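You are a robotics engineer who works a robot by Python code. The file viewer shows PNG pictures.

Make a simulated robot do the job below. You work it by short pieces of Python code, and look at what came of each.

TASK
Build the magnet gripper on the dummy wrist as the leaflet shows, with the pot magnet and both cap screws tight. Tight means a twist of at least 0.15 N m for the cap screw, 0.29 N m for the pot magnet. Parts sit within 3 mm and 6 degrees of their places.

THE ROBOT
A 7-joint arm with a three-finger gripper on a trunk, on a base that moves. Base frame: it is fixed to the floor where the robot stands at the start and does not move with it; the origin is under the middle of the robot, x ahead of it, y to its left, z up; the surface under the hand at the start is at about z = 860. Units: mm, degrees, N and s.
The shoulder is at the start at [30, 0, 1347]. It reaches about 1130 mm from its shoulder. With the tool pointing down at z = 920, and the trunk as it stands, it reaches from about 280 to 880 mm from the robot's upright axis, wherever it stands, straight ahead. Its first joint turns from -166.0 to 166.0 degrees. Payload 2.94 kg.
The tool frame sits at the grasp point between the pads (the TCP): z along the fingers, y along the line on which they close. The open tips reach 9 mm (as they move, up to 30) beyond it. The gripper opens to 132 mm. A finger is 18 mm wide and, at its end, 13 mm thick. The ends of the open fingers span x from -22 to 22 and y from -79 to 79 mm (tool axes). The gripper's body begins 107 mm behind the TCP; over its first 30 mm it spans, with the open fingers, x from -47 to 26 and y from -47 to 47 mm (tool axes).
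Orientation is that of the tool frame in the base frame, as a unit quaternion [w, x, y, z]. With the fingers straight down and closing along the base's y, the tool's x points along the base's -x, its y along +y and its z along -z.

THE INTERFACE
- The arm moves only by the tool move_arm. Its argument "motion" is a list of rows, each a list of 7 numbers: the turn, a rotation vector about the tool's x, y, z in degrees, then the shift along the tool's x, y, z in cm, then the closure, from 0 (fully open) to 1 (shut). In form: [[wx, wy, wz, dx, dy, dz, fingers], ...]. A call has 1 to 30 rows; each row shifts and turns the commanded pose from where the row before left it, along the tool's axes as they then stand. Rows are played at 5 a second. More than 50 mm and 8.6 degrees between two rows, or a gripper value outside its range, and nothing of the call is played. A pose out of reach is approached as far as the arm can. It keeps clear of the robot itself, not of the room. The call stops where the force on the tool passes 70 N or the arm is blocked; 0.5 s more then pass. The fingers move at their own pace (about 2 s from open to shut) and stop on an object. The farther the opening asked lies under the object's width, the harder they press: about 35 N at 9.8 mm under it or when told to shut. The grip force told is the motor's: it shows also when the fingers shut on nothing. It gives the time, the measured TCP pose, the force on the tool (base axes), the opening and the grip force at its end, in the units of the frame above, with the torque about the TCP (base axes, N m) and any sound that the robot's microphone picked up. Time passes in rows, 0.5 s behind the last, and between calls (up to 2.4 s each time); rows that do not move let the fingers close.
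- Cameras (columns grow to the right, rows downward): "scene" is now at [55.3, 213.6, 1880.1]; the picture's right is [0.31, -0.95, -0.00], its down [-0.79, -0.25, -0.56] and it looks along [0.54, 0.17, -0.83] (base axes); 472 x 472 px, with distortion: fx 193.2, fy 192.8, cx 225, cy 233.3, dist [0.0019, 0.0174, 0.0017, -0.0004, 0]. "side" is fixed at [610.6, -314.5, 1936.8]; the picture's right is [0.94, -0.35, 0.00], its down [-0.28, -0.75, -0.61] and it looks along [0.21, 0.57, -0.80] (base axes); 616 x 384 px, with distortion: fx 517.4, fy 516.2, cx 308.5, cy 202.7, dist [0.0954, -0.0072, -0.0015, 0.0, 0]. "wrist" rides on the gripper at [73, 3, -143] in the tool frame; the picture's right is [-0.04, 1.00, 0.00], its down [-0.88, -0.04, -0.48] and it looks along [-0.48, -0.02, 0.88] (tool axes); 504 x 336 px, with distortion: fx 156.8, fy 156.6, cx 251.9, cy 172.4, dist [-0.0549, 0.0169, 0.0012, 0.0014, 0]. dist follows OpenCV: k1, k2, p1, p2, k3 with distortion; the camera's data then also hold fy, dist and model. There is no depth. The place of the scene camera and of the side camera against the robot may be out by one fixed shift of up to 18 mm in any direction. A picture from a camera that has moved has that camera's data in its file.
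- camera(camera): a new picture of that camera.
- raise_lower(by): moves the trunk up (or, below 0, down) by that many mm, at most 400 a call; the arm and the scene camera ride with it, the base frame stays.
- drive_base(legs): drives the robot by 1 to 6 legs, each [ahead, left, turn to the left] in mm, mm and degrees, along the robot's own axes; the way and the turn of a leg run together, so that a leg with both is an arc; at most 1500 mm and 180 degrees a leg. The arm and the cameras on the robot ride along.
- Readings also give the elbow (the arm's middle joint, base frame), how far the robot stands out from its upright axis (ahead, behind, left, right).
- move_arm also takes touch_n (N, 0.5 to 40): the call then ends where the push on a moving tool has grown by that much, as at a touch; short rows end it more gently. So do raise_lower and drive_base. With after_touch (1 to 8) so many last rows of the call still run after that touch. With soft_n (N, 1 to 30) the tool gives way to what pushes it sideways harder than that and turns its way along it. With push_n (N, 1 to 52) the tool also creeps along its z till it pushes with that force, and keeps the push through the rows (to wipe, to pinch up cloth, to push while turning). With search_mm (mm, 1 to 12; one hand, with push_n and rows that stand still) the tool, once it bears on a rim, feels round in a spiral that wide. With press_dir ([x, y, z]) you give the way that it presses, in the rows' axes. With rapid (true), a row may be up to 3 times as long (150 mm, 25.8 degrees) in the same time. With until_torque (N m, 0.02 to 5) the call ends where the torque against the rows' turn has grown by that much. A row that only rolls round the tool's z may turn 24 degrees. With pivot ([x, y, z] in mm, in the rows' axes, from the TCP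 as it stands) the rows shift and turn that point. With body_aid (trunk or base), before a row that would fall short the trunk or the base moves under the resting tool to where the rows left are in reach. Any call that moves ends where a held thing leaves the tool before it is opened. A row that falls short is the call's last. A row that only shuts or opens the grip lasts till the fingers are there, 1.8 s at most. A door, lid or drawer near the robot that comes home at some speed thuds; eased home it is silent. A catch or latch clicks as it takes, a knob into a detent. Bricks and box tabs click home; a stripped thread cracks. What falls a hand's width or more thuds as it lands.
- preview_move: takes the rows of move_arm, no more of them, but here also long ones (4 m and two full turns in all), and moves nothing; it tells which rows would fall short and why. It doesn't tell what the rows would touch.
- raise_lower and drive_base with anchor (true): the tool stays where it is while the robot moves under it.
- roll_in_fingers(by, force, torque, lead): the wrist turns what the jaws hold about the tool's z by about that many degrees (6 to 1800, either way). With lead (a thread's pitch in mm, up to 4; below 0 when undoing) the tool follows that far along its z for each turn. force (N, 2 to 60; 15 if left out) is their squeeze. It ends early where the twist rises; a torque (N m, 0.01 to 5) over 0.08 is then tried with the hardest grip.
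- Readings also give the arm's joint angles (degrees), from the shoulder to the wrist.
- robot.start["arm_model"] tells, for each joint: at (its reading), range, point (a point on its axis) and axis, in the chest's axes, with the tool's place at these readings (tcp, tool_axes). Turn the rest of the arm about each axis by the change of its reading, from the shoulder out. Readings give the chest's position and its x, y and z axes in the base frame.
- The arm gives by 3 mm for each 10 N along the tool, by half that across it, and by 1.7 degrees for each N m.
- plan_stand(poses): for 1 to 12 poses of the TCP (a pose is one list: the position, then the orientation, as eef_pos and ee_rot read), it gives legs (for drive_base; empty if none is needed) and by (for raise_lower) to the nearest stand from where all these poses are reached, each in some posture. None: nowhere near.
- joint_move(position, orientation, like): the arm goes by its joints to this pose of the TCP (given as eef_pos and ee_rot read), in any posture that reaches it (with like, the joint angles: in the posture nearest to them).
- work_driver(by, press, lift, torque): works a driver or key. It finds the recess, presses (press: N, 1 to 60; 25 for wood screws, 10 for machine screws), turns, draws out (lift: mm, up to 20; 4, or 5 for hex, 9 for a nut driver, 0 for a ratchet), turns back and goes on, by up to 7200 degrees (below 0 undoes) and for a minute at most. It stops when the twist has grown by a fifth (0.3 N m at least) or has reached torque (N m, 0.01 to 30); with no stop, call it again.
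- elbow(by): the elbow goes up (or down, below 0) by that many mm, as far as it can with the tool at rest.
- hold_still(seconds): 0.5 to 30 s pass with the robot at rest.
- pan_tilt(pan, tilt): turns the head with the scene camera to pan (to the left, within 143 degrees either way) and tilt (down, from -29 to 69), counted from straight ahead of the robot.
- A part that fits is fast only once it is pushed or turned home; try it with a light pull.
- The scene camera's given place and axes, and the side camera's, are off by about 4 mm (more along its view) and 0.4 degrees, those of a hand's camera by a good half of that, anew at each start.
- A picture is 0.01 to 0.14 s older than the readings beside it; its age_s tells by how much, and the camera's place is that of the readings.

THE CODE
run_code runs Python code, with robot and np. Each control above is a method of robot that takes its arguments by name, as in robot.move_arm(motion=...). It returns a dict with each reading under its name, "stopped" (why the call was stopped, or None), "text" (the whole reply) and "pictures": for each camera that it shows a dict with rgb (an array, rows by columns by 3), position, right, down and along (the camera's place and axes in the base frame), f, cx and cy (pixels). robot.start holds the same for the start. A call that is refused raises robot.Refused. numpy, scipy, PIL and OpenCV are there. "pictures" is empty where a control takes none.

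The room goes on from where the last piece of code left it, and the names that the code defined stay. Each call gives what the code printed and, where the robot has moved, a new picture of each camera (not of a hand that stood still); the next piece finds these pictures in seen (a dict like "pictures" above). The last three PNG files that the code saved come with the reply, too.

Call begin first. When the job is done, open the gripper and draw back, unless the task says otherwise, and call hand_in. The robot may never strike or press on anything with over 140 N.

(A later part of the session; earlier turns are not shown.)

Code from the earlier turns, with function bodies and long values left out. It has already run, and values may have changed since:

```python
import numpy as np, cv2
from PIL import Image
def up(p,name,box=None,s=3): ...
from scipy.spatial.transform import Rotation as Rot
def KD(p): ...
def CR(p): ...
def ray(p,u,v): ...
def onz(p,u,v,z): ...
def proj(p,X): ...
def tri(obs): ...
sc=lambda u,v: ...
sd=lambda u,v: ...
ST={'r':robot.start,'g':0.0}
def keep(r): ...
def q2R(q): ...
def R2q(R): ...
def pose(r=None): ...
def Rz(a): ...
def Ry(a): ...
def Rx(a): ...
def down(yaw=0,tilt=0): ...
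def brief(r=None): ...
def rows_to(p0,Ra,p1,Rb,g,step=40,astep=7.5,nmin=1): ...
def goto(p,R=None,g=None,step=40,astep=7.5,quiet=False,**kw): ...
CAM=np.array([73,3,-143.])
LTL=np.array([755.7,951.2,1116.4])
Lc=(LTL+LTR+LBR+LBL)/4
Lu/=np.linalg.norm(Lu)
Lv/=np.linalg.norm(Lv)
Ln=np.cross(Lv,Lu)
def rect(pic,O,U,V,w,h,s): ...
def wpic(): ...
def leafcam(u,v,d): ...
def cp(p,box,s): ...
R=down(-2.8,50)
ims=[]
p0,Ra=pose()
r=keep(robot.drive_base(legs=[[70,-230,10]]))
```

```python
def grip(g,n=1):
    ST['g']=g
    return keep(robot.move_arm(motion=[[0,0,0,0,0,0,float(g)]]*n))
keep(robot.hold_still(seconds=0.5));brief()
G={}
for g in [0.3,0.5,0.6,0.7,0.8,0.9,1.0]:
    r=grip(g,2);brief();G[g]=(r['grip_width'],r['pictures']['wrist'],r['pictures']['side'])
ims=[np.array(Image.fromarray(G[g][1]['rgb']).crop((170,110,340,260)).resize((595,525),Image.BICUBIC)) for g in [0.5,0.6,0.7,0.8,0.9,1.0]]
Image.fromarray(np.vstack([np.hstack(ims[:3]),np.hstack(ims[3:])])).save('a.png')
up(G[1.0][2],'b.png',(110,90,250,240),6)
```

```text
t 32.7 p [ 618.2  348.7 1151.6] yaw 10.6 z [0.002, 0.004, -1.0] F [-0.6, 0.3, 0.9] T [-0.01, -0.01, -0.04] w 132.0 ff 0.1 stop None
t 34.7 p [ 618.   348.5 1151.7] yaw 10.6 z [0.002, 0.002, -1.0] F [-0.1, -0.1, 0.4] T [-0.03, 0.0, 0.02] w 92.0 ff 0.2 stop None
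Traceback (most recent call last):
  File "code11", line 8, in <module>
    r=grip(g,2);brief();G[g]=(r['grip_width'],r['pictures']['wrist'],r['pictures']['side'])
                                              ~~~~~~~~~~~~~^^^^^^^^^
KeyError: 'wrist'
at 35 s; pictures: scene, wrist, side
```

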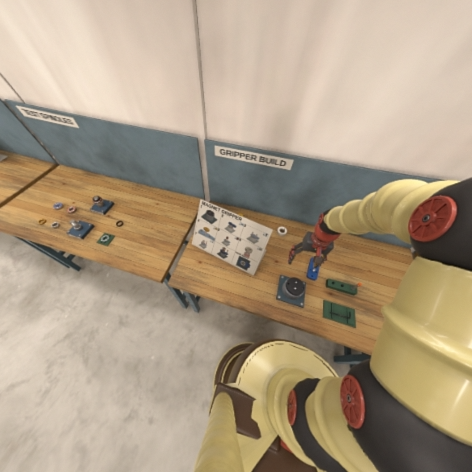

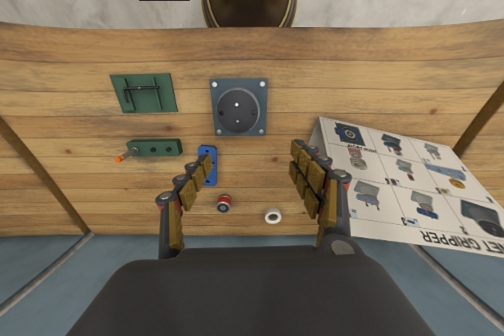

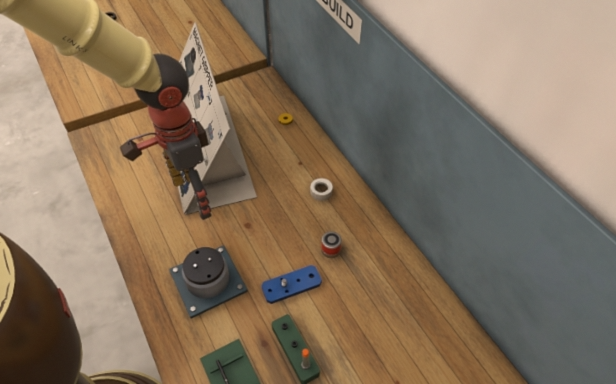

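```python
def spic(c='side'): return robot.camera(camera=c)['pictures'][c]
G={}
for g in [0.3,0.5,0.6,0.7,0.8,0.9,1.0]:
    r=grip(g,1);brief();G[g]=(r['grip_width'],wpic(),spic())
ims=[np.array(Image.fromarray(G[g][1]['rgb']).crop((170,110,340,260)).resize((595,525),Image.BICUBIC)) for g in [0.5,0.6,0.7,0.8,0.9,1.0]]
Image.fromarray(np.vstack([np.hstack(ims[:3]),np.hstack(ims[3:])])).save('a.png')
up(G[1.0][2],'b.png',(110,90,250,240),6)
```

```text
t 34.9 p [ 617.8  348.2 1151.9] yaw 10.6 z [0.002, 0.002, -1.0] F [-0.7, 0.4, 0.7] T [0.03, 0.0, 0.01] w 92.0 ff 0.1 stop None
t 36.0 p [ 615.9  348.  1151.4] yaw 10.4 z [-0.0, 0.002, -1.0] F [0.2, -0.6, 0.7] T [-0.04, -0.01, -0.02] w 66.1 ff 0.1 stop None
t 36.7 p [ 618.   348.  1153.4] yaw 10.4 z [0.0, 0.0, -1.0] F [0.1, 0.0, -0.4] T [0.01, 0.04, 0.01] w 53.2 ff 0.5 stop None
t 37.5 p [ 618.   348.3 1153. ] yaw 10.6 z [0.004, 0.002, -1.0] F [0.5, 0.8, -0.5] T [0.0, 0.0, 0.01] w 39.9 ff 0.2 stop None
t 38.5 p [ 617.3  348.1 1152.3] yaw 10.4 z [0.006, 0.001, -1.0] F [0.3, -0.2, -0.7] T [0.01, 0.02, 0.02] w 25.9 ff 0.0 stop None
t 39.7 p [ 617.   347.6 1152.8] yaw 10.4 z [0.006, -0.001, -1.0] F [-0.2, -0.8, -0.7] T [0.02, 0.04, 0.0] w 12.6 ff 0.0 stop None
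t 40.7 p [ 616.9  347.7 1152.7] yaw 10.6 z [-0.0, 0.004, -1.0] F [0.6, -1.0, -0.6] T [-0.01, -0.02, 0.03] w 0.0 ff 21.3 stop None
at 41 s; pictures: scene, wrist, side, a.png, b.png
```

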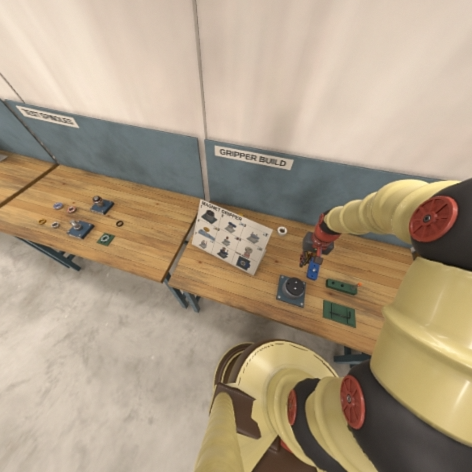

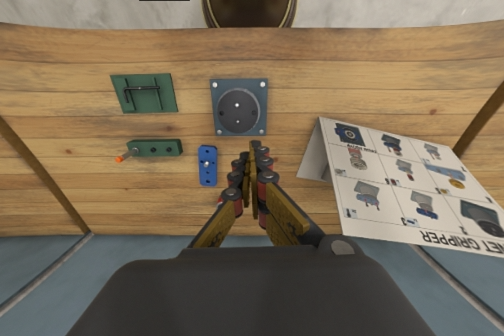

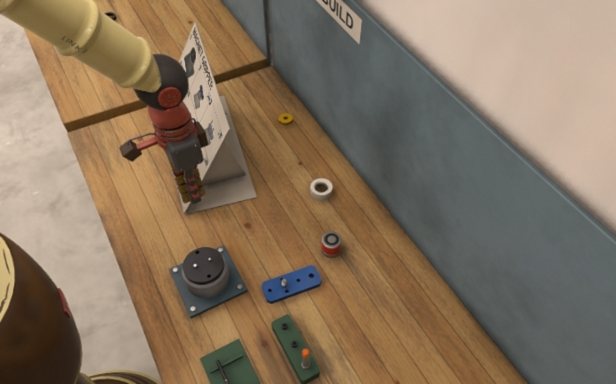

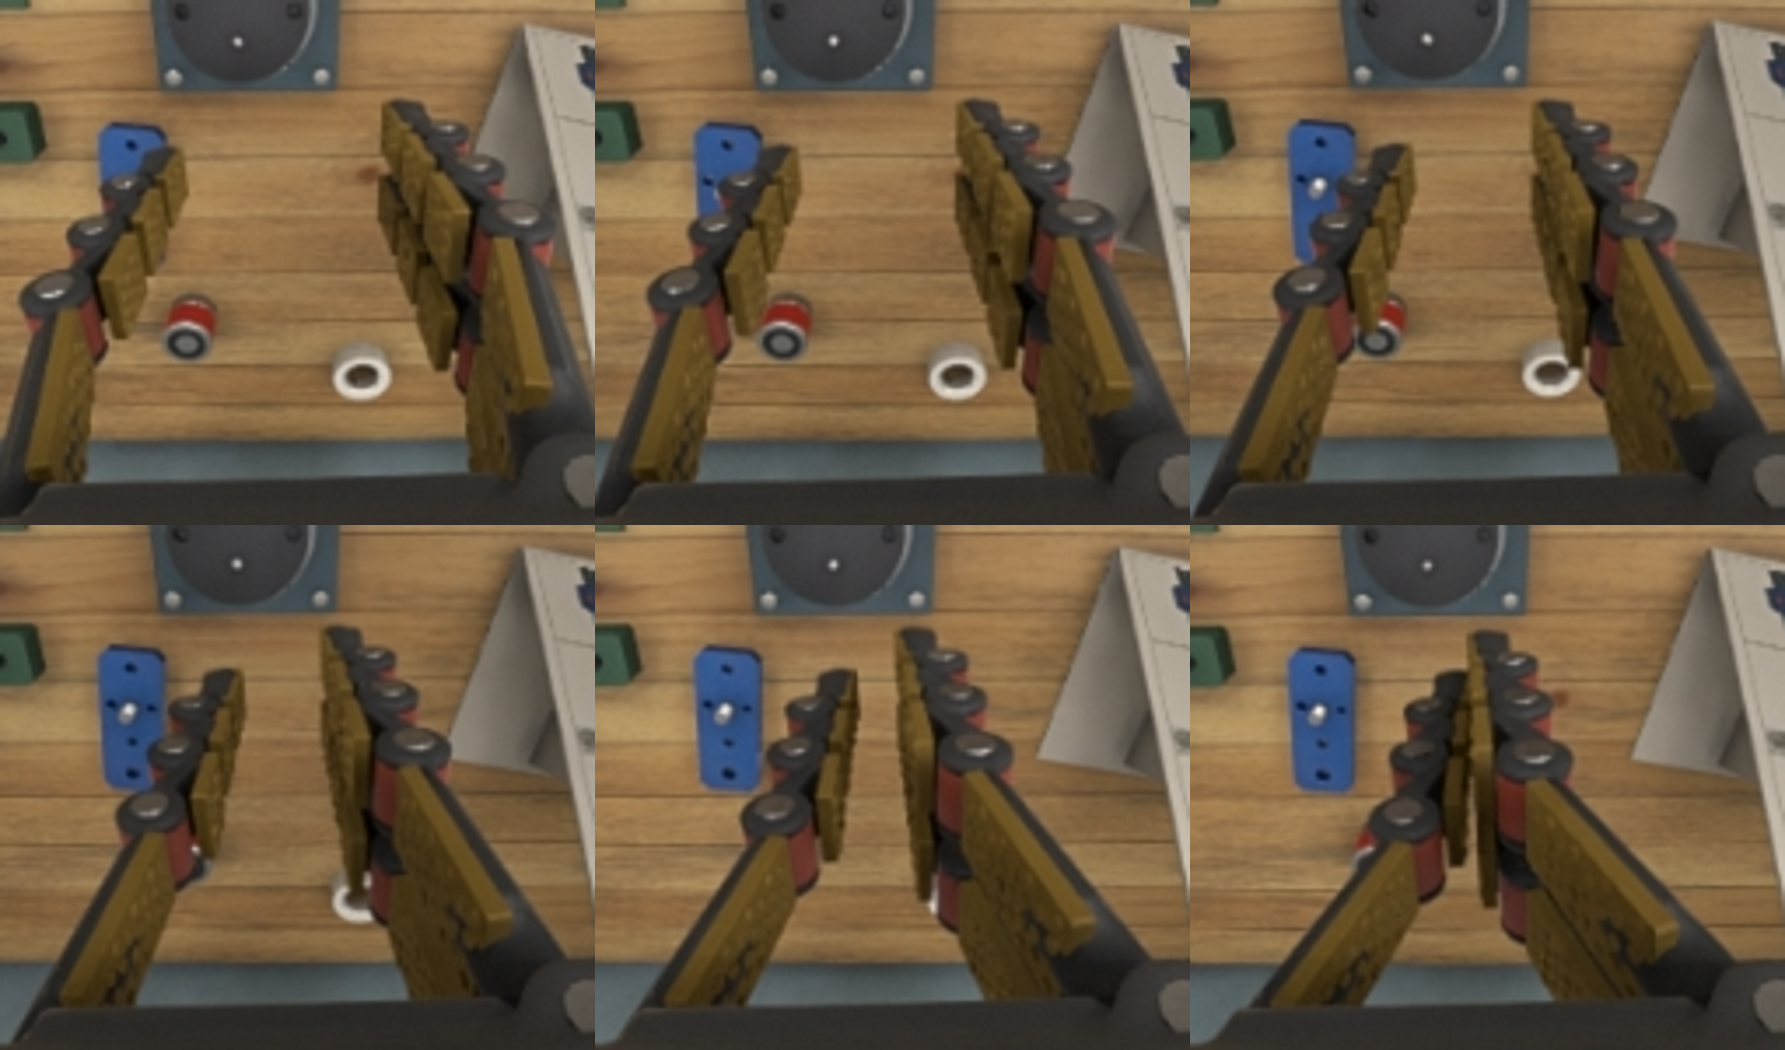

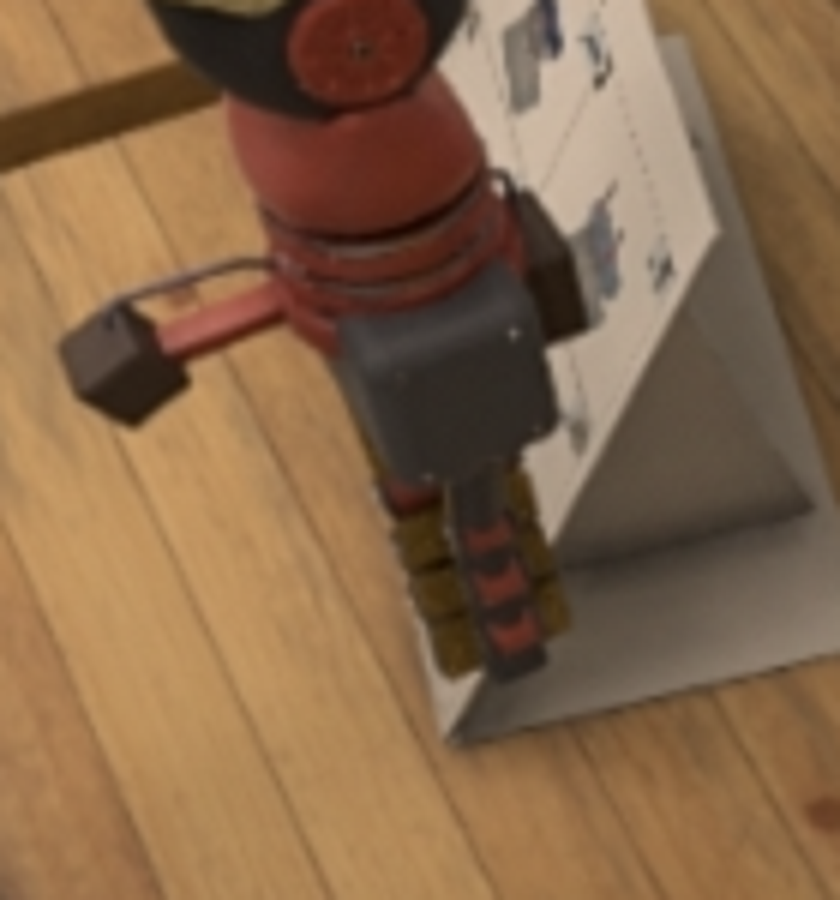

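```python
grip(0.0)
VIEWS=[]
def view(tag=''):
    r=keep(robot.hold_still(seconds=0.6)); w=wpic(); w=dict(w); w['tcp']=pose(r)[0]; w['R']=pose(r)[1]; w['tag']=tag; w['gw']=r['grip_width']; VIEWS.append(w); return w
goto([640,300,1010],down(10))
for i in range(4):
    w=view('still'); print(w['tcp'],w['position'],w['along'].tolist(),w['right'].tolist())
for i in range(4):
    grip(0.0); w=view('zero'); print(w['tcp'],w['position'],w['along'].tolist(),w['right'].tolist())
g0=cv2.cvtColor(VIEWS[0]['rgb'],cv2.COLOR_RGB2GRAY).astype(np.float32)[20:140,190:320]
for w in VIEWS:
    g1=cv2.cvtColor(w['rgb'],cv2.COLOR_RGB2GRAY).astype(np.float32)[20:140,190:320]
    M=np.eye(2,3,dtype=np.float32);_,M=cv2.findTransformECC(g0,g1,M,cv2.MOTION_TRANSLATION)
    print(np.round(M[:,2],2).tolist(),np.round(proj(w,[596,325,935])-proj(VIEWS[0],[596,325,935]),2).tolist())
up(w,'a.png',(60,0,400,260),4)
```

```text
t 44.8 p [ 643.6  302.1 1009.7] yaw 10.0 z [0.001, 0.008, -1.0] F [-0.5, -0.3, -0.2] T [-0.01, 0.0, -0.01] w 131.5 ff 0.0 stop None
[ 643.2  302.1 1009.8] [ 571.5  290.7 1151.7] [0.4728, 0.0682, -0.8785] [-0.1311, 0.9914, 0.0064]
[ 643.1  302.1 1009.8] [ 571.4  290.7 1151.7] [0.4728, 0.0682, -0.8785] [-0.131, 0.9914, 0.0064]
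[ 643.1  302.1 1009.8] [ 571.4  290.7 1151.7] [0.4728, 0.0682, -0.8785] [-0.131, 0.9914, 0.0064]
[ 643.1  302.1 1009.8] [ 571.4  290.7 1151.7] [0.4728, 0.0682, -0.8785] [-0.131, 0.9914, 0.0064]
[ 643.2  302.1 1009.8] [ 571.4  290.7 1151.7] [0.4728, 0.0682, -0.8785] [-0.131, 0.9914, 0.0064]
[ 643.2  302.1 1009.8] [ 571.4  290.7 1151.7] [0.4728, 0.0682, -0.8785] [-0.131, 0.9914, 0.0064]
[ 643.1  302.1 1009.8] [ 571.4  290.7 1151.7] [0.4728, 0.0682, -0.8785] [-0.131, 0.9914, 0.0064]
[ 643.2  302.1 1009.8] [ 571.4  290.7 1151.7] [0.4728, 0.0682, -0.8785] [-0.131, 0.9914, 0.0064]
[-0.0, 0.0] [[0.0, 0.0]]
[-0.029999999329447746, 0.03999999910593033] [[-0.02, 0.08]]
[-0.019999999552965164, 0.05999999865889549] [[-0.02, 0.08]]
[-0.03999999910593033, 0.05999999865889549] [[-0.02, 0.08]]
[-0.009999999776482582, 0.03999999910593033] [[-0.02, 0.08]]
[-0.029999999329447746, 0.03999999910593033] [[-0.02, 0.08]]
[-0.019999999552965164, 0.05000000074505806] [[-0.02, 0.08]]
[-0.009999999776482582, 0.029999999329447746] [[-0.02, 0.08]]
at 51 s; pictures: scene, wrist, side, a.png
```

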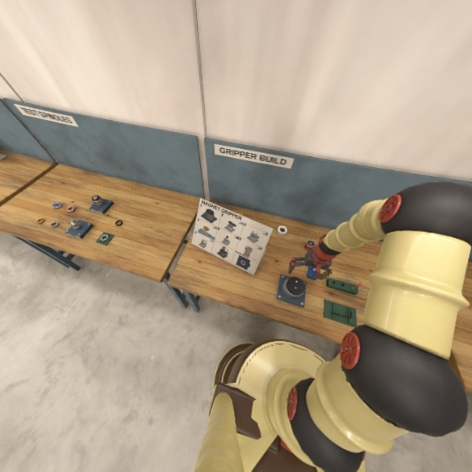

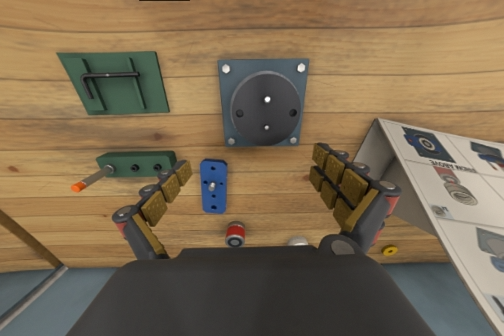

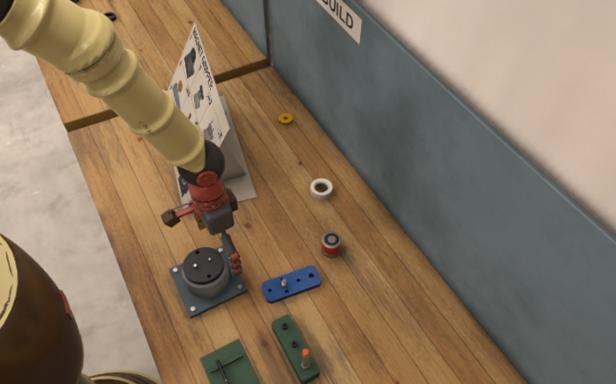

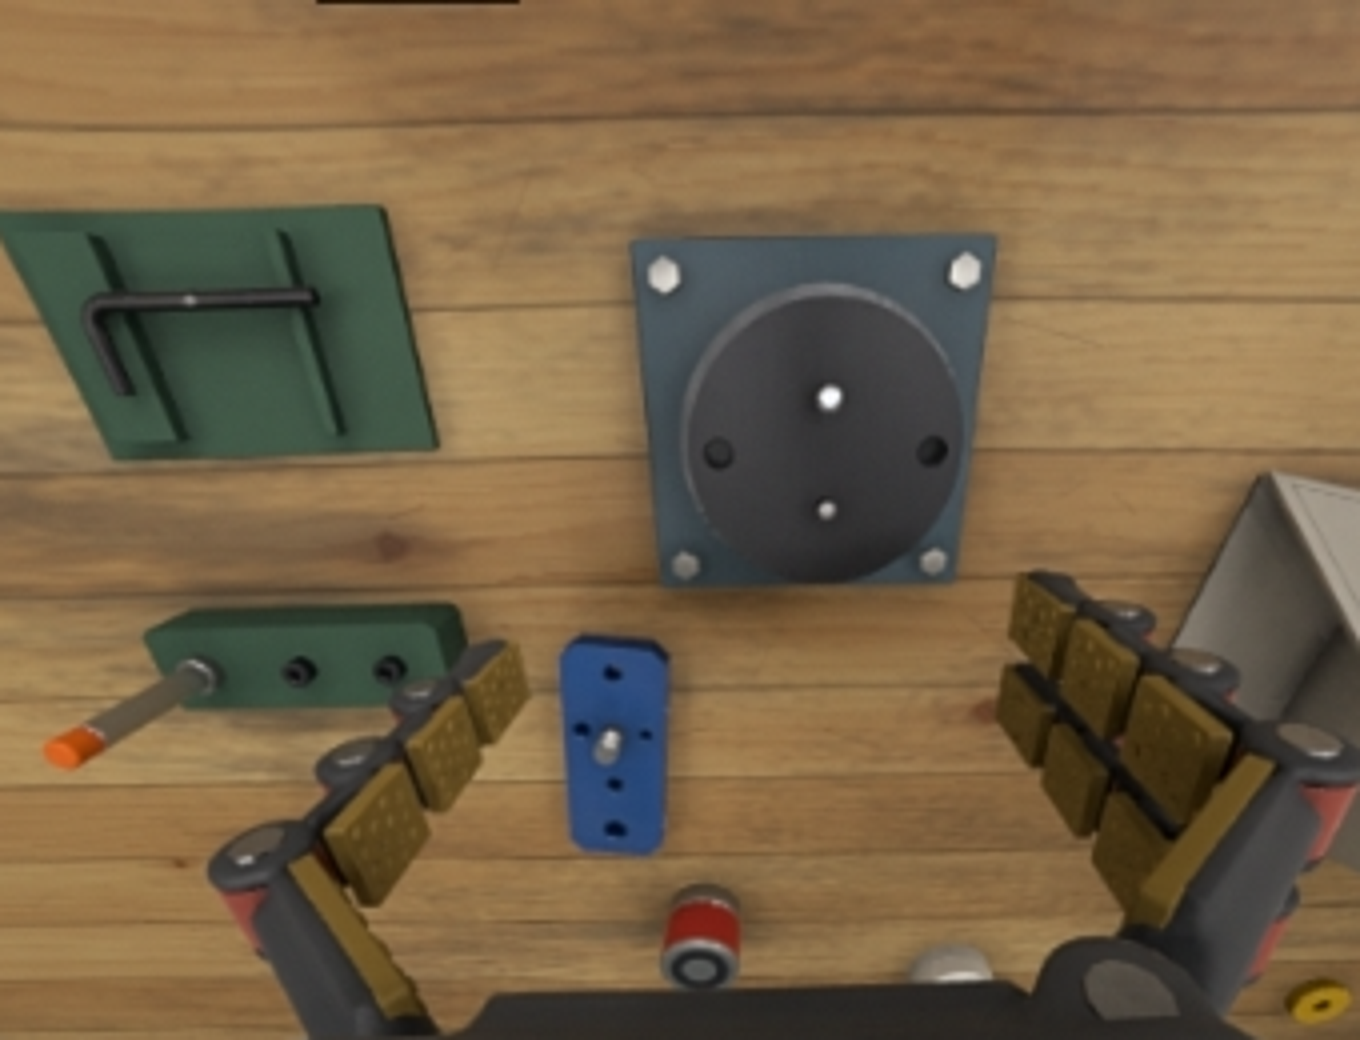

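```python
VIEWS=VIEWS[-1:]
plan=[([720,230,1010],10),([790,250,980],10),([700,130,1010],10),([620,150,1000],10),([600,250,1005],10),([660,330,985],10),
      ([650,320,1005],55),([640,310,1005],100),([720,260,1005],100),([660,220,1010],100),([620,280,1005],145),([640,260,1010],175)]
for p,y in plan:
    r=goto(p,down(y),step=30); view('cal')
    if r['stopped']: break
print(ST['r']['joint angles'])
ims=[v['rgb'][:260] for v in VIEWS[1:13]]
Image.fromarray(np.vstack([np.hstack(ims[i:i+3]) for i in range(0,12,3)])).save('a.png')
```

```text
t 52.1 p [ 715.6  227.8 1006.8] yaw 10.0 z [-0.008, -0.003, -1.0] F [-0.4, 0.0, 0.4] T [0.01, -0.03, 0.03] w 131.5 ff 0.1 stop None
t 53.9 p [788.6 250.6 983.3] yaw 10.0 z [-0.0, 0.002, -1.0] F [0.2, 0.4, -0.4] T [-0.01, -0.01, 0.01] w 131.5 ff 0.1 stop None
t 56.9 p [ 703.1  129.8 1012.3] yaw 10.1 z [-0.001, -0.006, -1.0] F [0.0, 0.1, -0.3] T [-0.01, -0.03, 0.04] w 131.5 ff 0.1 stop None
t 59.1 p [621.  152.8 998.3] yaw 10.1 z [-0.004, 0.004, -1.0] F [0.2, -0.6, -0.4] T [0.01, 0.03, -0.01] w 131.5 ff 0.1 stop None
t 61.5 p [ 601.3  247.5 1003.2] yaw 10.1 z [0.002, 0.002, -1.0] F [-0.6, -0.3, -0.9] T [0.0, -0.03, 0.0] w 131.5 ff 0.0 stop None
t 63.5 p [660.1 333.9 985.7] yaw 10.0 z [0.001, -0.008, -1.0] F [-0.5, -1.0, -0.2] T [-0.02, 0.03, -0.02] w 131.5 ff 0.1 stop None
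t 65.9 p [ 647.1  319.1 1004.2] yaw 55.0 z [-0.002, -0.001, -1.0] F [-0.2, -0.3, -0.1] T [0.02, 0.05, -0.01] w 131.5 ff 0.2 stop None
t 68.2 p [ 639.8  308.5 1006.2] yaw 100.0 z [0.003, 0.003, -1.0] F [0.2, -0.1, 0.1] T [0.0, 0.02, 0.0] w 131.5 ff 0.1 stop None
t 70.1 p [ 721.4  259.2 1005.3] yaw 99.8 z [0.002, -0.004, -1.0] F [-0.6, 0.4, -0.3] T [-0.01, 0.0, 0.0] w 131.5 ff 0.1 stop None
t 71.8 p [ 660.5  219.5 1008.9] yaw 100.0 z [0.003, 0.0, -1.0] F [0.3, 0.2, -0.7] T [-0.01, -0.04, 0.0] w 131.5 ff 0.1 stop None
t 74.3 p [ 620.9  280.1 1006.5] yaw 145.6 z [-0.005, 0.006, -1.0] F [0.0, -0.4, 0.6] T [0.0, -0.01, -0.01] w 131.5 ff 0.1 stop None
t 77.2 p [ 638.9  261.  1011.4] yaw 175.0 z [0.001, -0.012, -1.0] F [0.0, 0.1, -0.4] T [0.01, 0.02, 0.01] w 131.5 ff 0.1 stop None
[9.6, 23.7, 35.0, 101.0, -2.0, 20.0, -173.8]
at 78 s; pictures: scene, wrist, side, a.png
```

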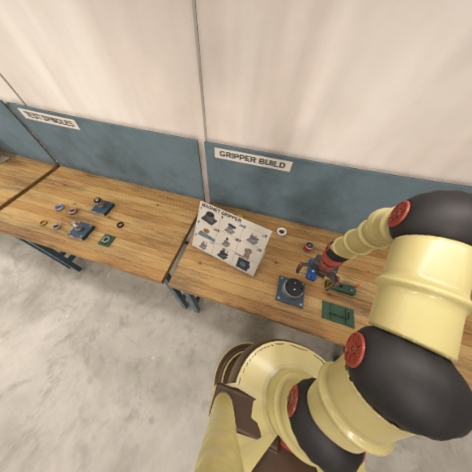

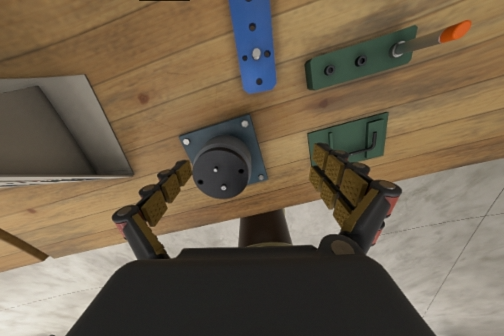

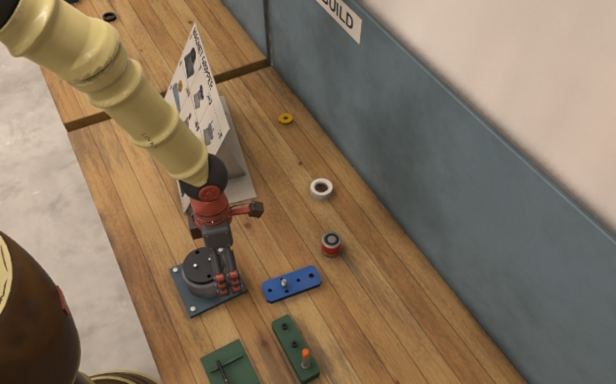

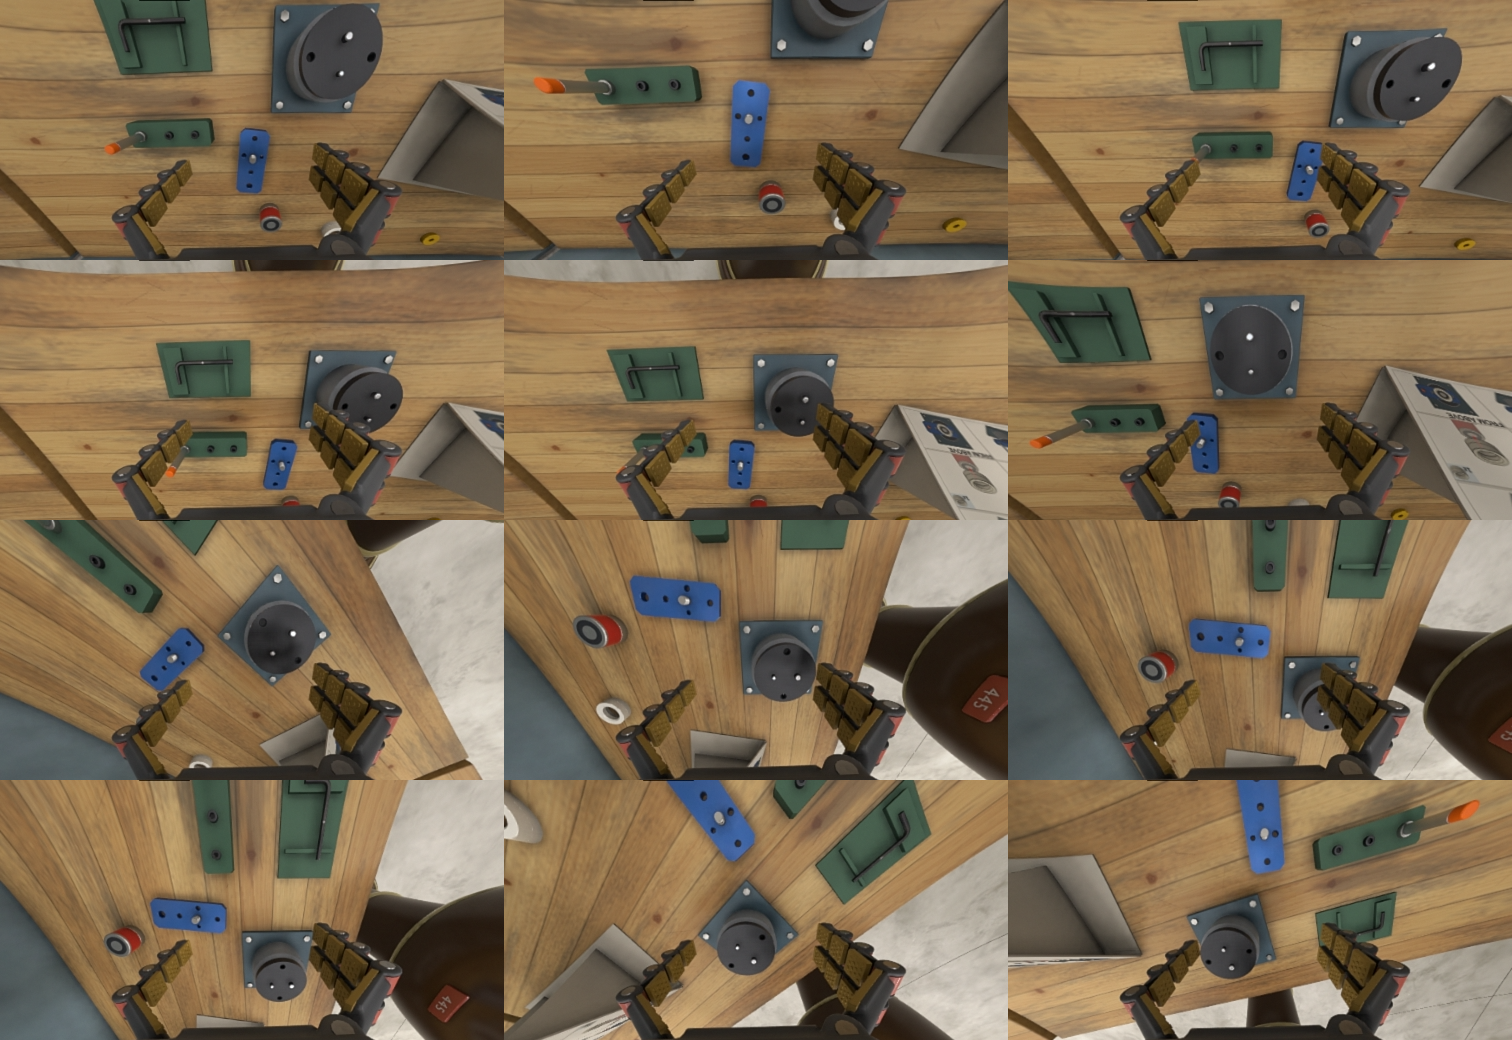

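```python
plan=[([640,260,1020],90),([660,250,1010],10),([650,270,1005],-35),([620,270,1005],-80),([700,200,1010],-80),([750,200,1000],-80),([600,290,1005],-125),([600,300,1005],-160),([700,220,1010],-160)]
for p,y in plan:
    r=goto(p,down(y),step=30); view('cal')
    if r['stopped']: break
print(ST['r']['joint angles'])
ims=[v['rgb'][:260] for v in VIEWS[13:22]]
Image.fromarray(np.vstack([np.hstack(ims[i:i+3]) for i in range(0,9,3)])).save('a.png')
```

```text
t 80.6 p [ 638.7  260.7 1019.5] yaw 89.9 z [-0.0, -0.006, -1.0] F [0.0, -0.4, 0.2] T [0.03, 0.0, -0.01] w 131.5 ff 0.2 stop None
t 83.9 p [ 660.4  249.9 1008.5] yaw 9.4 z [0.004, 0.0, -1.0] F [-0.3, 0.7, 0.5] T [-0.02, 0.04, 0.01] w 131.5 ff 0.1 stop None
t 86.1 p [ 649.4  270.8 1005.3] yaw -34.9 z [0.0, 0.0, -1.0] F [-0.6, 0.8, 1.0] T [0.01, -0.02, -0.01] w 131.5 ff 0.1 stop None
t 88.6 p [ 620.6  269.6 1006.3] yaw -80.2 z [-0.003, -0.0, -1.0] F [0.8, 0.5, -0.6] T [-0.02, -0.01, 0.02] w 131.5 ff 0.1 stop None
t 91.0 p [ 700.4  202.8 1010. ] yaw -80.4 z [0.003, 0.0, -1.0] F [-0.2, 0.3, 0.0] T [-0.01, 0.0, -0.01] w 131.5 ff 0.0 stop None
t 92.6 p [747.6 198.2 999. ] yaw -79.9 z [-0.003, -0.0, -1.0] F [-0.1, -0.6, -1.0] T [-0.08, 0.0, 0.01] w 131.5 ff 0.1 stop None
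t 95.7 p [ 598.9  288.8 1003.1] yaw -124.8 z [-0.006, -0.001, -1.0] F [-1.3, -0.3, 0.2] T [0.01, 0.0, -0.02] w 131.5 ff 0.1 stop None
t 97.7 p [ 600.   299.8 1007.7] yaw -159.7 z [-0.002, -0.0, -1.0] F [-0.1, 0.2, -0.6] T [-0.01, -0.02, 0.0] w 131.5 ff 0.1 stop None
t 100.4 p [ 701.1  221.5 1009.1] yaw -160.0 z [0.002, 0.0, -1.0] F [0.0, 0.0, -0.2] T [0.0, 0.01, -0.02] w 131.5 ff 0.0 stop None
[14.2, 26.3, 33.9, 91.2, 0.5, 28.2, 154.2]
at 101 s; pictures: scene, wrist, side, a.png
```

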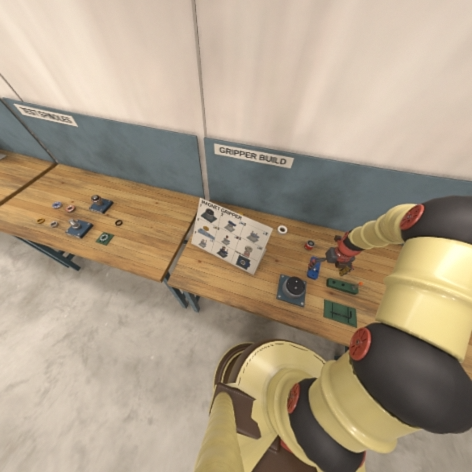

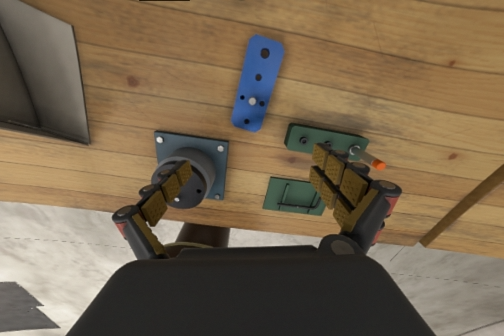

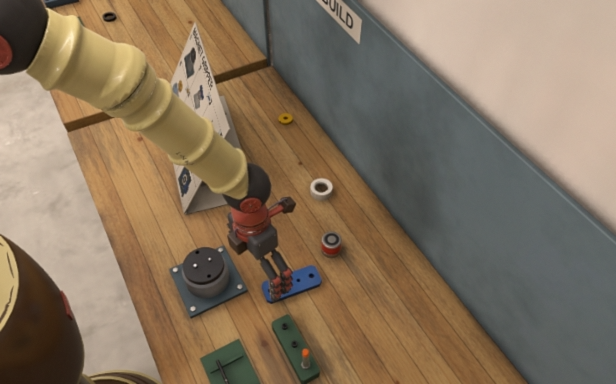

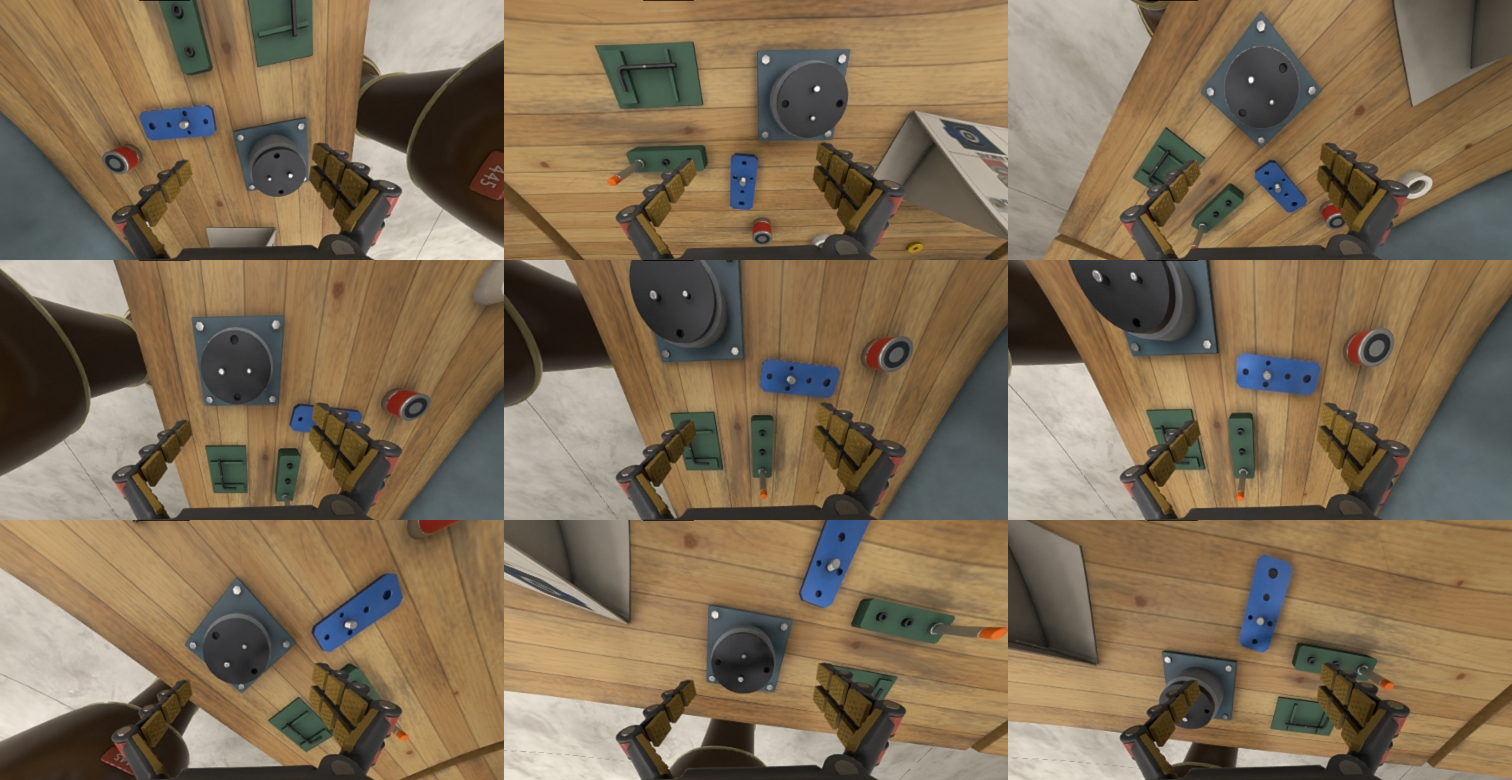

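```python
goto([660,250,1020],down(-70),quiet=True);goto([660,250,1020],down(10))
A=cp(VIEWS[0],(60,0),4)
F={'b1':(onz(*A(664,273),868),1,6),'b2':(onz(*A(965,270),868),1,6),'b3':(onz(*A(685,564),868),1,6),'b4':(onz(*A(933,561),868),1,6),
 'pinN':(onz(*A(829,397),940),1,3.5),'pinF':(onz(*A(827,509),940),1,3),'hR':(onz(*A(718,453),930),-1,4.5),'hL':(onz(*A(932,451),930),-1,4.5),
 'p1':(onz(*A(612,672),870),-1,4),'p2':(onz(*A(615,783),870),-1,4),'p3':(onz(*A(615,828),870),-1,6),'pa':(onz(*A(582,729),870),-1,3.5),'pb':(onz(*A(646,734),870),-1,3),
 's1':(onz(*A(388,668),888),-1,6),'s2':(onz(*A(298,670),888),-1,6),'k1':(onz(*A(390,546),856),-1,8),'k2':(onz(*A(985,711),856),-1,8)}
EX=np.array([1.,0,0]);EY=np.array([0,1.,0]);EZ=np.array([0,0,1.])
def top(pic,X,half,s):   # top view: image right = -y, image down = -x
    return rect(pic,np.array(X,float)+half*EX+half*EY,-EY,-EX,2*half+1e-6,2*half+1e-6,s)
def sheet(F,V,half=14,s=3):
    rows=[]
    for k,(X,_,_) in F.items():
        rows.append(np.hstack([top(v,X,half,s) for v in V]))
    return np.vstack(rows)
for k in F: print(k,F[k][0])
Image.fromarray(sheet(F,VIEWS)).save('a.png')
```

```text
t 107.0 p [ 661.   248.8 1020.4] yaw 10.3 z [-0.006, 0.001, -1.0] F [-0.6, -0.2, 0.0] T [-0.03, 0.0, 0.02] w 131.5 ff 0.0 stop None
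b1 [547.5 248.4 868. ]
b2 [531.  363.1 868. ]
b3 [662.3 265.1 868. ]
b4 [645.8 379.3 868. ]
pinN [580.1 311.8 940. ]
pinF [614.2 317.2 940. ]
hR [602.5 278.9 930. ]
hL [592.3 350.2 930. ]
p1 [722.2 232.5 870. ]
p2 [791.8 235.  870. ]
p3 [824.6 235.3 870. ]
pa [758.3 217.1 870. ]
pb [757.1 251.  870. ]
s1 [723.9 129.2 888. ]
s2 [730.5  84.6 888. ]
k1 [674.4 120.7 856. ]
k2 [727.7 433.1 856. ]
at 107 s; pictures: scene, wrist, side, a.png
```

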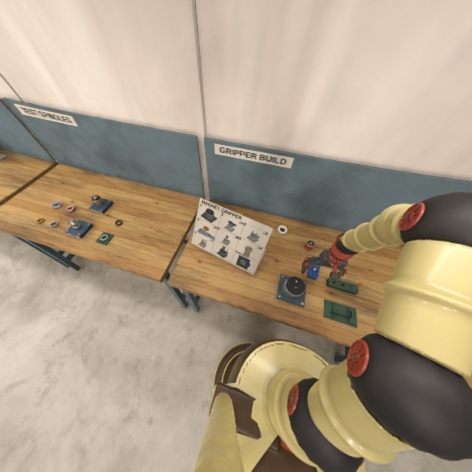

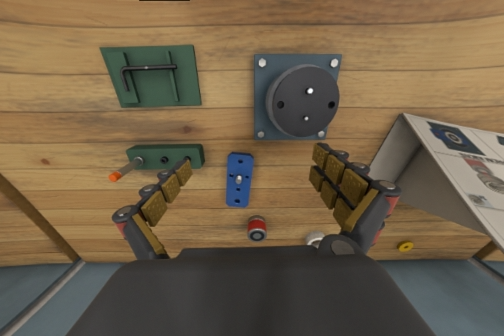

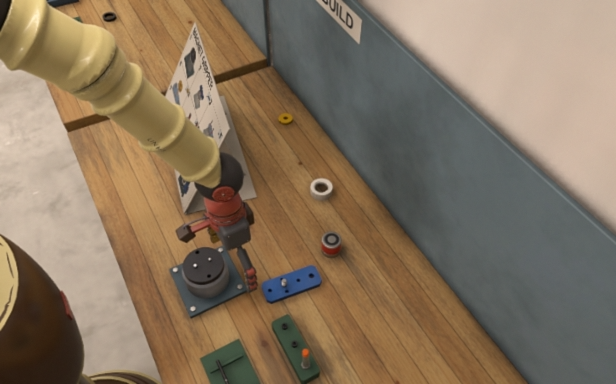

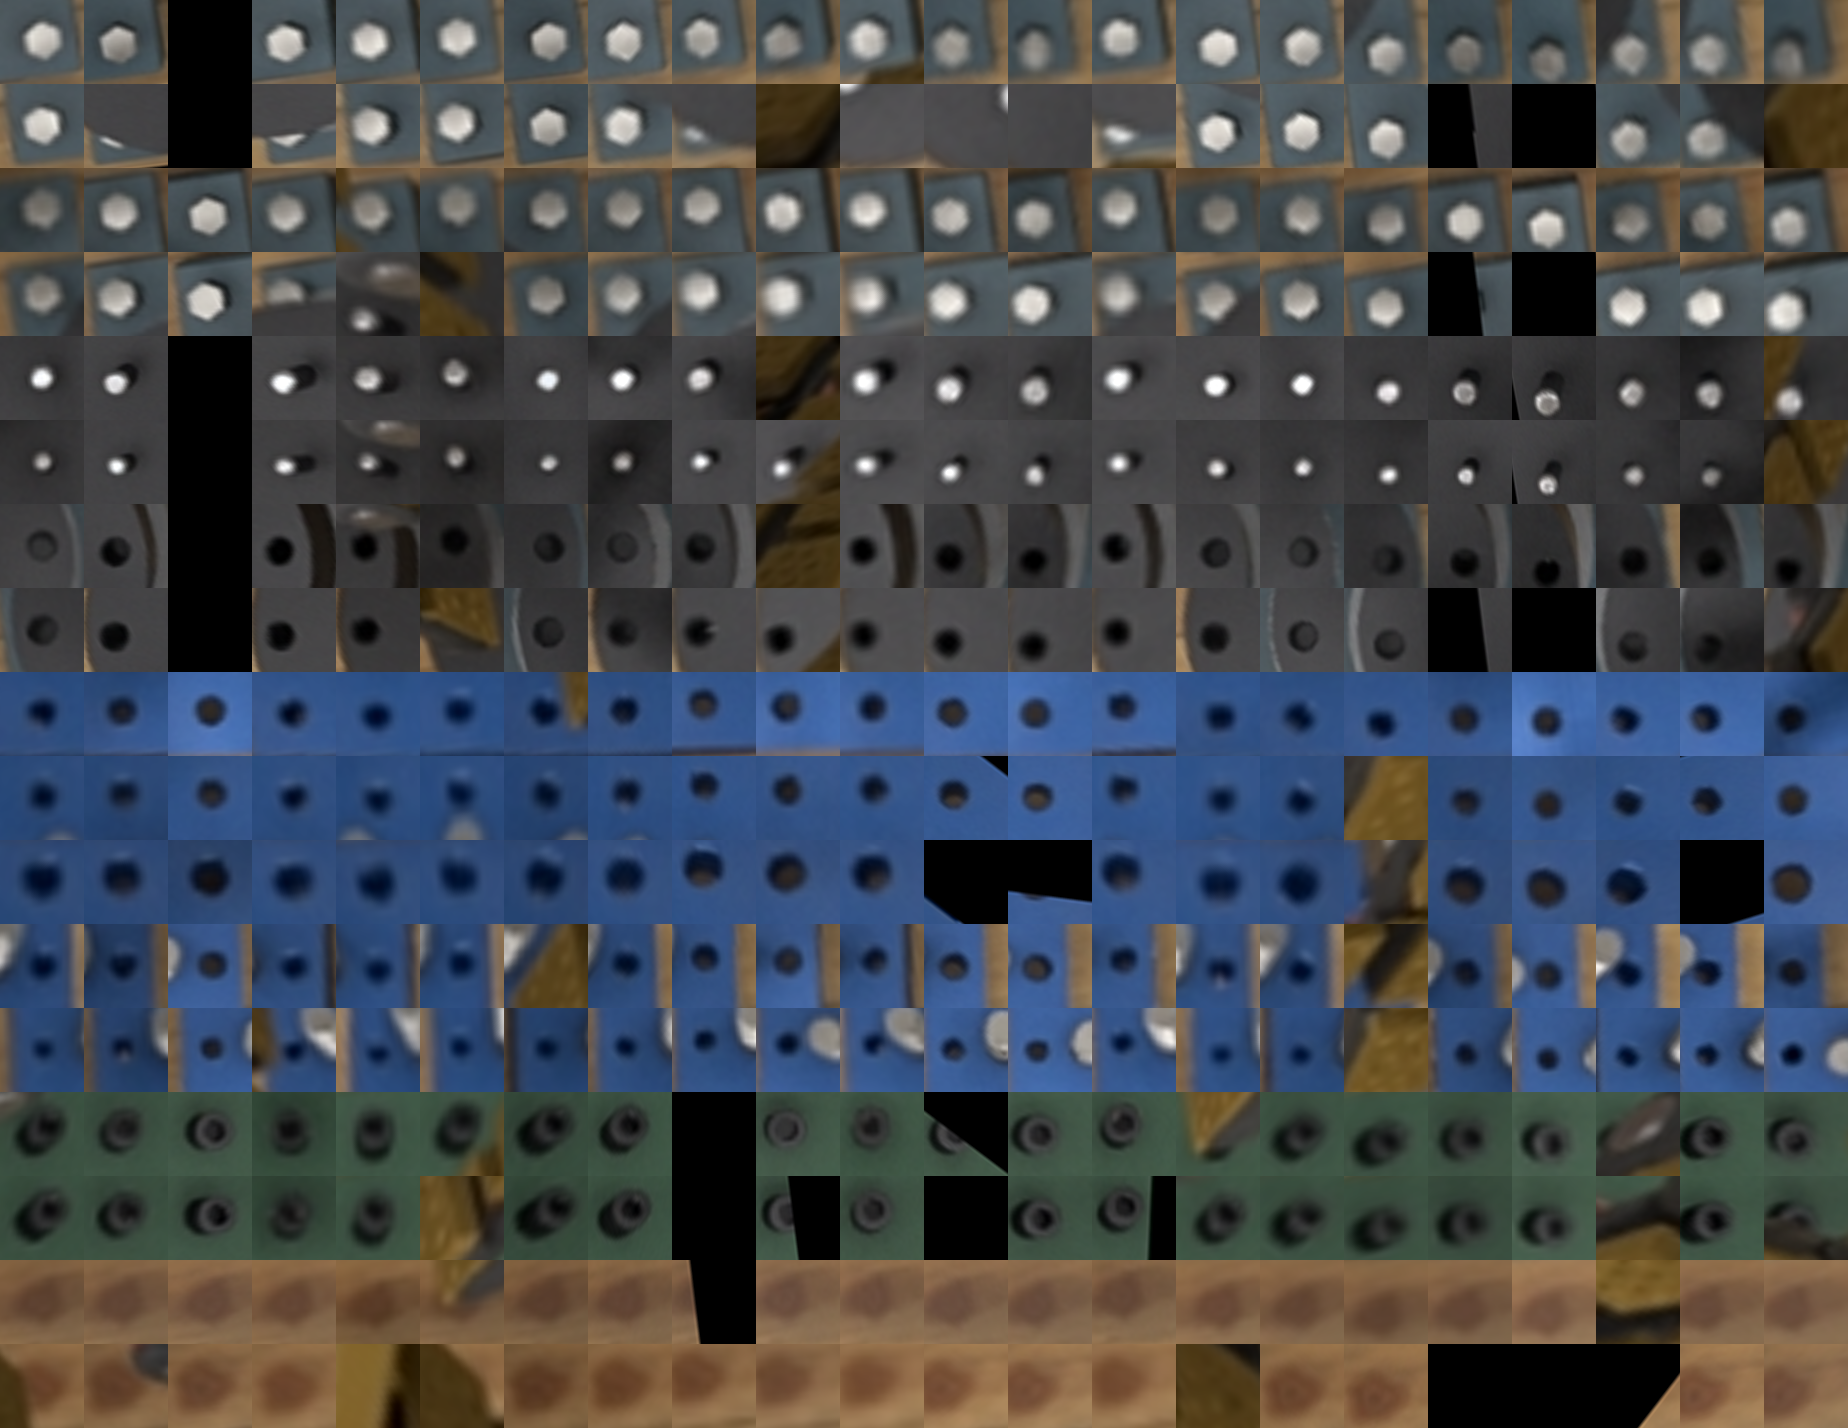

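```python
from scipy.optimize import least_squares
from scipy import ndimage as ndi
stack=np.array([v['rgb'].astype(np.float32) for v in VIEWS])
# gripper mask (open)
gm=np.zeros((336,504),np.uint8)
cv2.fillPoly(gm,[np.array([(108,212),(135,186),(158,168),(182,157),(194,160),(194,178),(165,228),(175,250),(130,265)]),np.array([(311,140),(328,140),(372,163),(402,182),(405,200),(375,255),(315,255),(318,215),(306,185)]),np.array([(60,336),(115,258),(180,244),(320,242),(380,255),(445,336)])],1)
def detect(v,X,sg,rad,half=12,s=6,mask=gm,ch=None):
    uv=proj(v,X)[0]
    if not(6<uv[0]<498 and 6<uv[1]<330): return None
    if mask is not None and mask[max(0,int(uv[1])-4):int(uv[1])+5,max(0,int(uv[0])-4):int(uv[0])+5].any(): return None
    im=top(v,X,half,s).astype(np.float32)
    g=im.mean(2) if ch is None else im[...,ch]
    g=g*sg
    dog=ndi.gaussian_filter(g,rad*s*0.5)-ndi.gaussian_filter(g,rad*s*1.0)
    n=g.shape[0];yy,xx=np.mgrid[:n,:n];c=half*s
    dog[(xx-c)**2+(yy-c)**2>(5.5*s)**2]=-1e9
    y,x=np.unravel_index(dog.argmax(),dog.shape)
    for it in range(4):
        d=np.hypot(xx-x,yy-y)/s
        bg=np.median(g[(d>rad+1)&(d<rad+2.5)]);fg=np.percentile(g[d<rad*0.9],60)
        if fg-bg<8: return None
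        wv=np.clip((g-bg-(fg-bg)*0.3)/((fg-bg)*0.4),0,1)*(d<rad+1.2)
        x=(wv*xx).sum()/wv.sum();y=(wv*yy).sum()/wv.sum()
    Y=np.array(X,float)+half*EX+half*EY-EY*x/s-EX*y/s
    return proj(v,Y)[0],np.sqrt(wv.sum()/np.pi)/s,Y
bad={'b2':[1,3,8,9,10,11,12,13,21],'b4':[3,4,5,14],'pinF':[4,9],'hR':[4],'hL':[8,20],'p1':[6],'pb':[3,9,10],'pa':[19,20,14]}
OBS=[]
names=[k for k in F if k not in('s1','s2','k1','k2')]
for j,k in enumerate(names):
    X,sg,rad=F[k];rr=[]
    for i,v in enumerate(VIEWS):
        if i in bad.get(k,[]): continue
        d=detect(v,X,sg,rad,ch=2 if k[0]=='p' and k[1]!='i' else None)
        if d is not None: OBS.append((i,j,d[0]));rr.append(d[1])
    print(k,len(rr),'dia %.1f'%(2*np.median(rr)))
def adj(v,m,e=np.zeros(6)):
    # m: mount correction in camera axes ; e: pose error (world)
    C=CR(v);q=dict(v)
    Cn=Rot.from_rotvec(e[3:],degrees=True).as_matrix()@C@Rot.from_rotvec(m[3:6],degrees=True).as_matrix()
    q['position']=np.array(v['position'])+C@m[:3]+e[:3]
    q['right'],q['down'],q['along']=Cn.T
    return q
nV=len(VIEWS);nP=len(names)
byv=[[(j,uv) for i2,j,uv in OBS if i2==i] for i in range(nV)]
def res(x,sp=0.4,sr=0.12):
    m=x[:6];Xs=x[6:6+3*nP].reshape(-1,3);E=x[6+3*nP:].reshape(-1,6);o=[]
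    for i,v in enumerate(VIEWS):
        if not byv[i]: continue
        q=adj(v,m,E[i]);js=[j for j,_ in byv[i]]
        o.append(((proj(q,Xs[js])-np.array([uv for _,uv in byv[i]]))/0.15).ravel())
    o+= [(E[:,:3]/sp).ravel(),(E[:,3:]/sr).ravel(),m[:3]/2.5,m[3:]/0.3]
    return np.concatenate(o)
x0=np.concatenate([np.zeros(6),np.array([F[k][0] for k in names]).ravel(),np.zeros(6*nV)])
sol=least_squares(res,x0,loss='soft_l1',f_scale=1.5)
x=sol.x;MNT=x[:6];Xs=x[6:6+3*nP].reshape(-1,3);E=x[6+3*nP:].reshape(-1,6)
np.set_printoptions(precision=2)
print('mount',MNT);print('rms px',np.sqrt(np.mean(res(x)[:2*len(OBS)]**2))*0.15,'E std',E.std(0))
for k,X in zip(names,Xs): print(k,X)
print(E)
```

```text
b1 20 dia 11.3
b2 10 dia 11.3
b3 21 dia 11.2
b4 16 dia 11.2
pinN 19 dia 6.9
pinF 18 dia 5.2
hR 18 dia 9.0
hL 14 dia 9.2
p1 21 dia 8.4
p2 21 dia 8.2
p3 18 dia 11.6
pa 17 dia 7.7
pb 18 dia 6.4
mount [ 1.16 -1.07 -0.75 -0.18  0.24  0.07]
rms px 0.09129703249287424 E std [0.36 0.31 0.39 0.05 0.07 0.06]
b1 [547.72 251.54 873.79]
b2 [531.04 364.45 873.62]
b3 [660.15 267.93 873.32]
b4 [643.32 381.06 873.07]
pinN [578.78 313.84 945.32]
pinF [612.42 318.75 945.41]
hR [600.85 281.57 936.93]
hL [590.69 350.88 937.  ]
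p1 [722.23 235.54 870.44]
p2 [792.18 237.52 870.37]
p3 [825.16 238.4  870.39]
pa [757.76 219.62 870.36]
pb [756.77 253.46 870.61]
[[-0.27  0.12  0.37  0.02 -0.02  0.06]
 [ 0.08 -0.63 -0.15 -0.11  0.05  0.07]
 [-0.19  0.37 -0.12  0.07  0.02  0.05]
 [ 0.03 -0.14  0.49 -0.   -0.01 -0.08]
 [ 0.22 -0.14  0.33  0.01 -0.08 -0.07]
 [-0.2  -0.19 -0.58 -0.07  0.   -0.02]
 [ 0.24  0.24  0.45  0.02  0.07 -0.03]
 [ 0.15 -0.25 -0.08 -0.   -0.14  0.07]
 [-0.33 -0.07 -0.26  0.01  0.11 -0.04]
 [-0.02 -0.21  0.18 -0.03  0.02  0.05]
 [-0.01  0.2   0.02  0.07  0.03 -0.07]
 [ 0.27  0.25 -0.25  0.03 -0.06 -0.07]
 [-0.18  0.14 -0.1   0.05  0.    0.06]
 [ 0.   -0.34  0.23 -0.06  0.04 -0.15]
 [ 1.42  0.59 -0.7   0.12 -0.11  0.  ]
 [-0.19  0.1   0.24 -0.04  0.03 -0.  ]
 [ 0.37  0.72  0.37  0.06 -0.05  0.04]
 [-0.38  0.12  0.53  0.03  0.13  0.05]
 [ 0.   -0.24  0.41 -0.02 -0.04 -0.07]
 [ 0.02 -0.12 -0.57 -0.03  0.03  0.02]
 [-0.08 -0.27 -0.64 -0.08 -0.06  0.02]
 [-0.12 -0.02 -0.52  0.01 -0.04  0.08]]
at 107 s; pictures: none, as the robot has not moved
```

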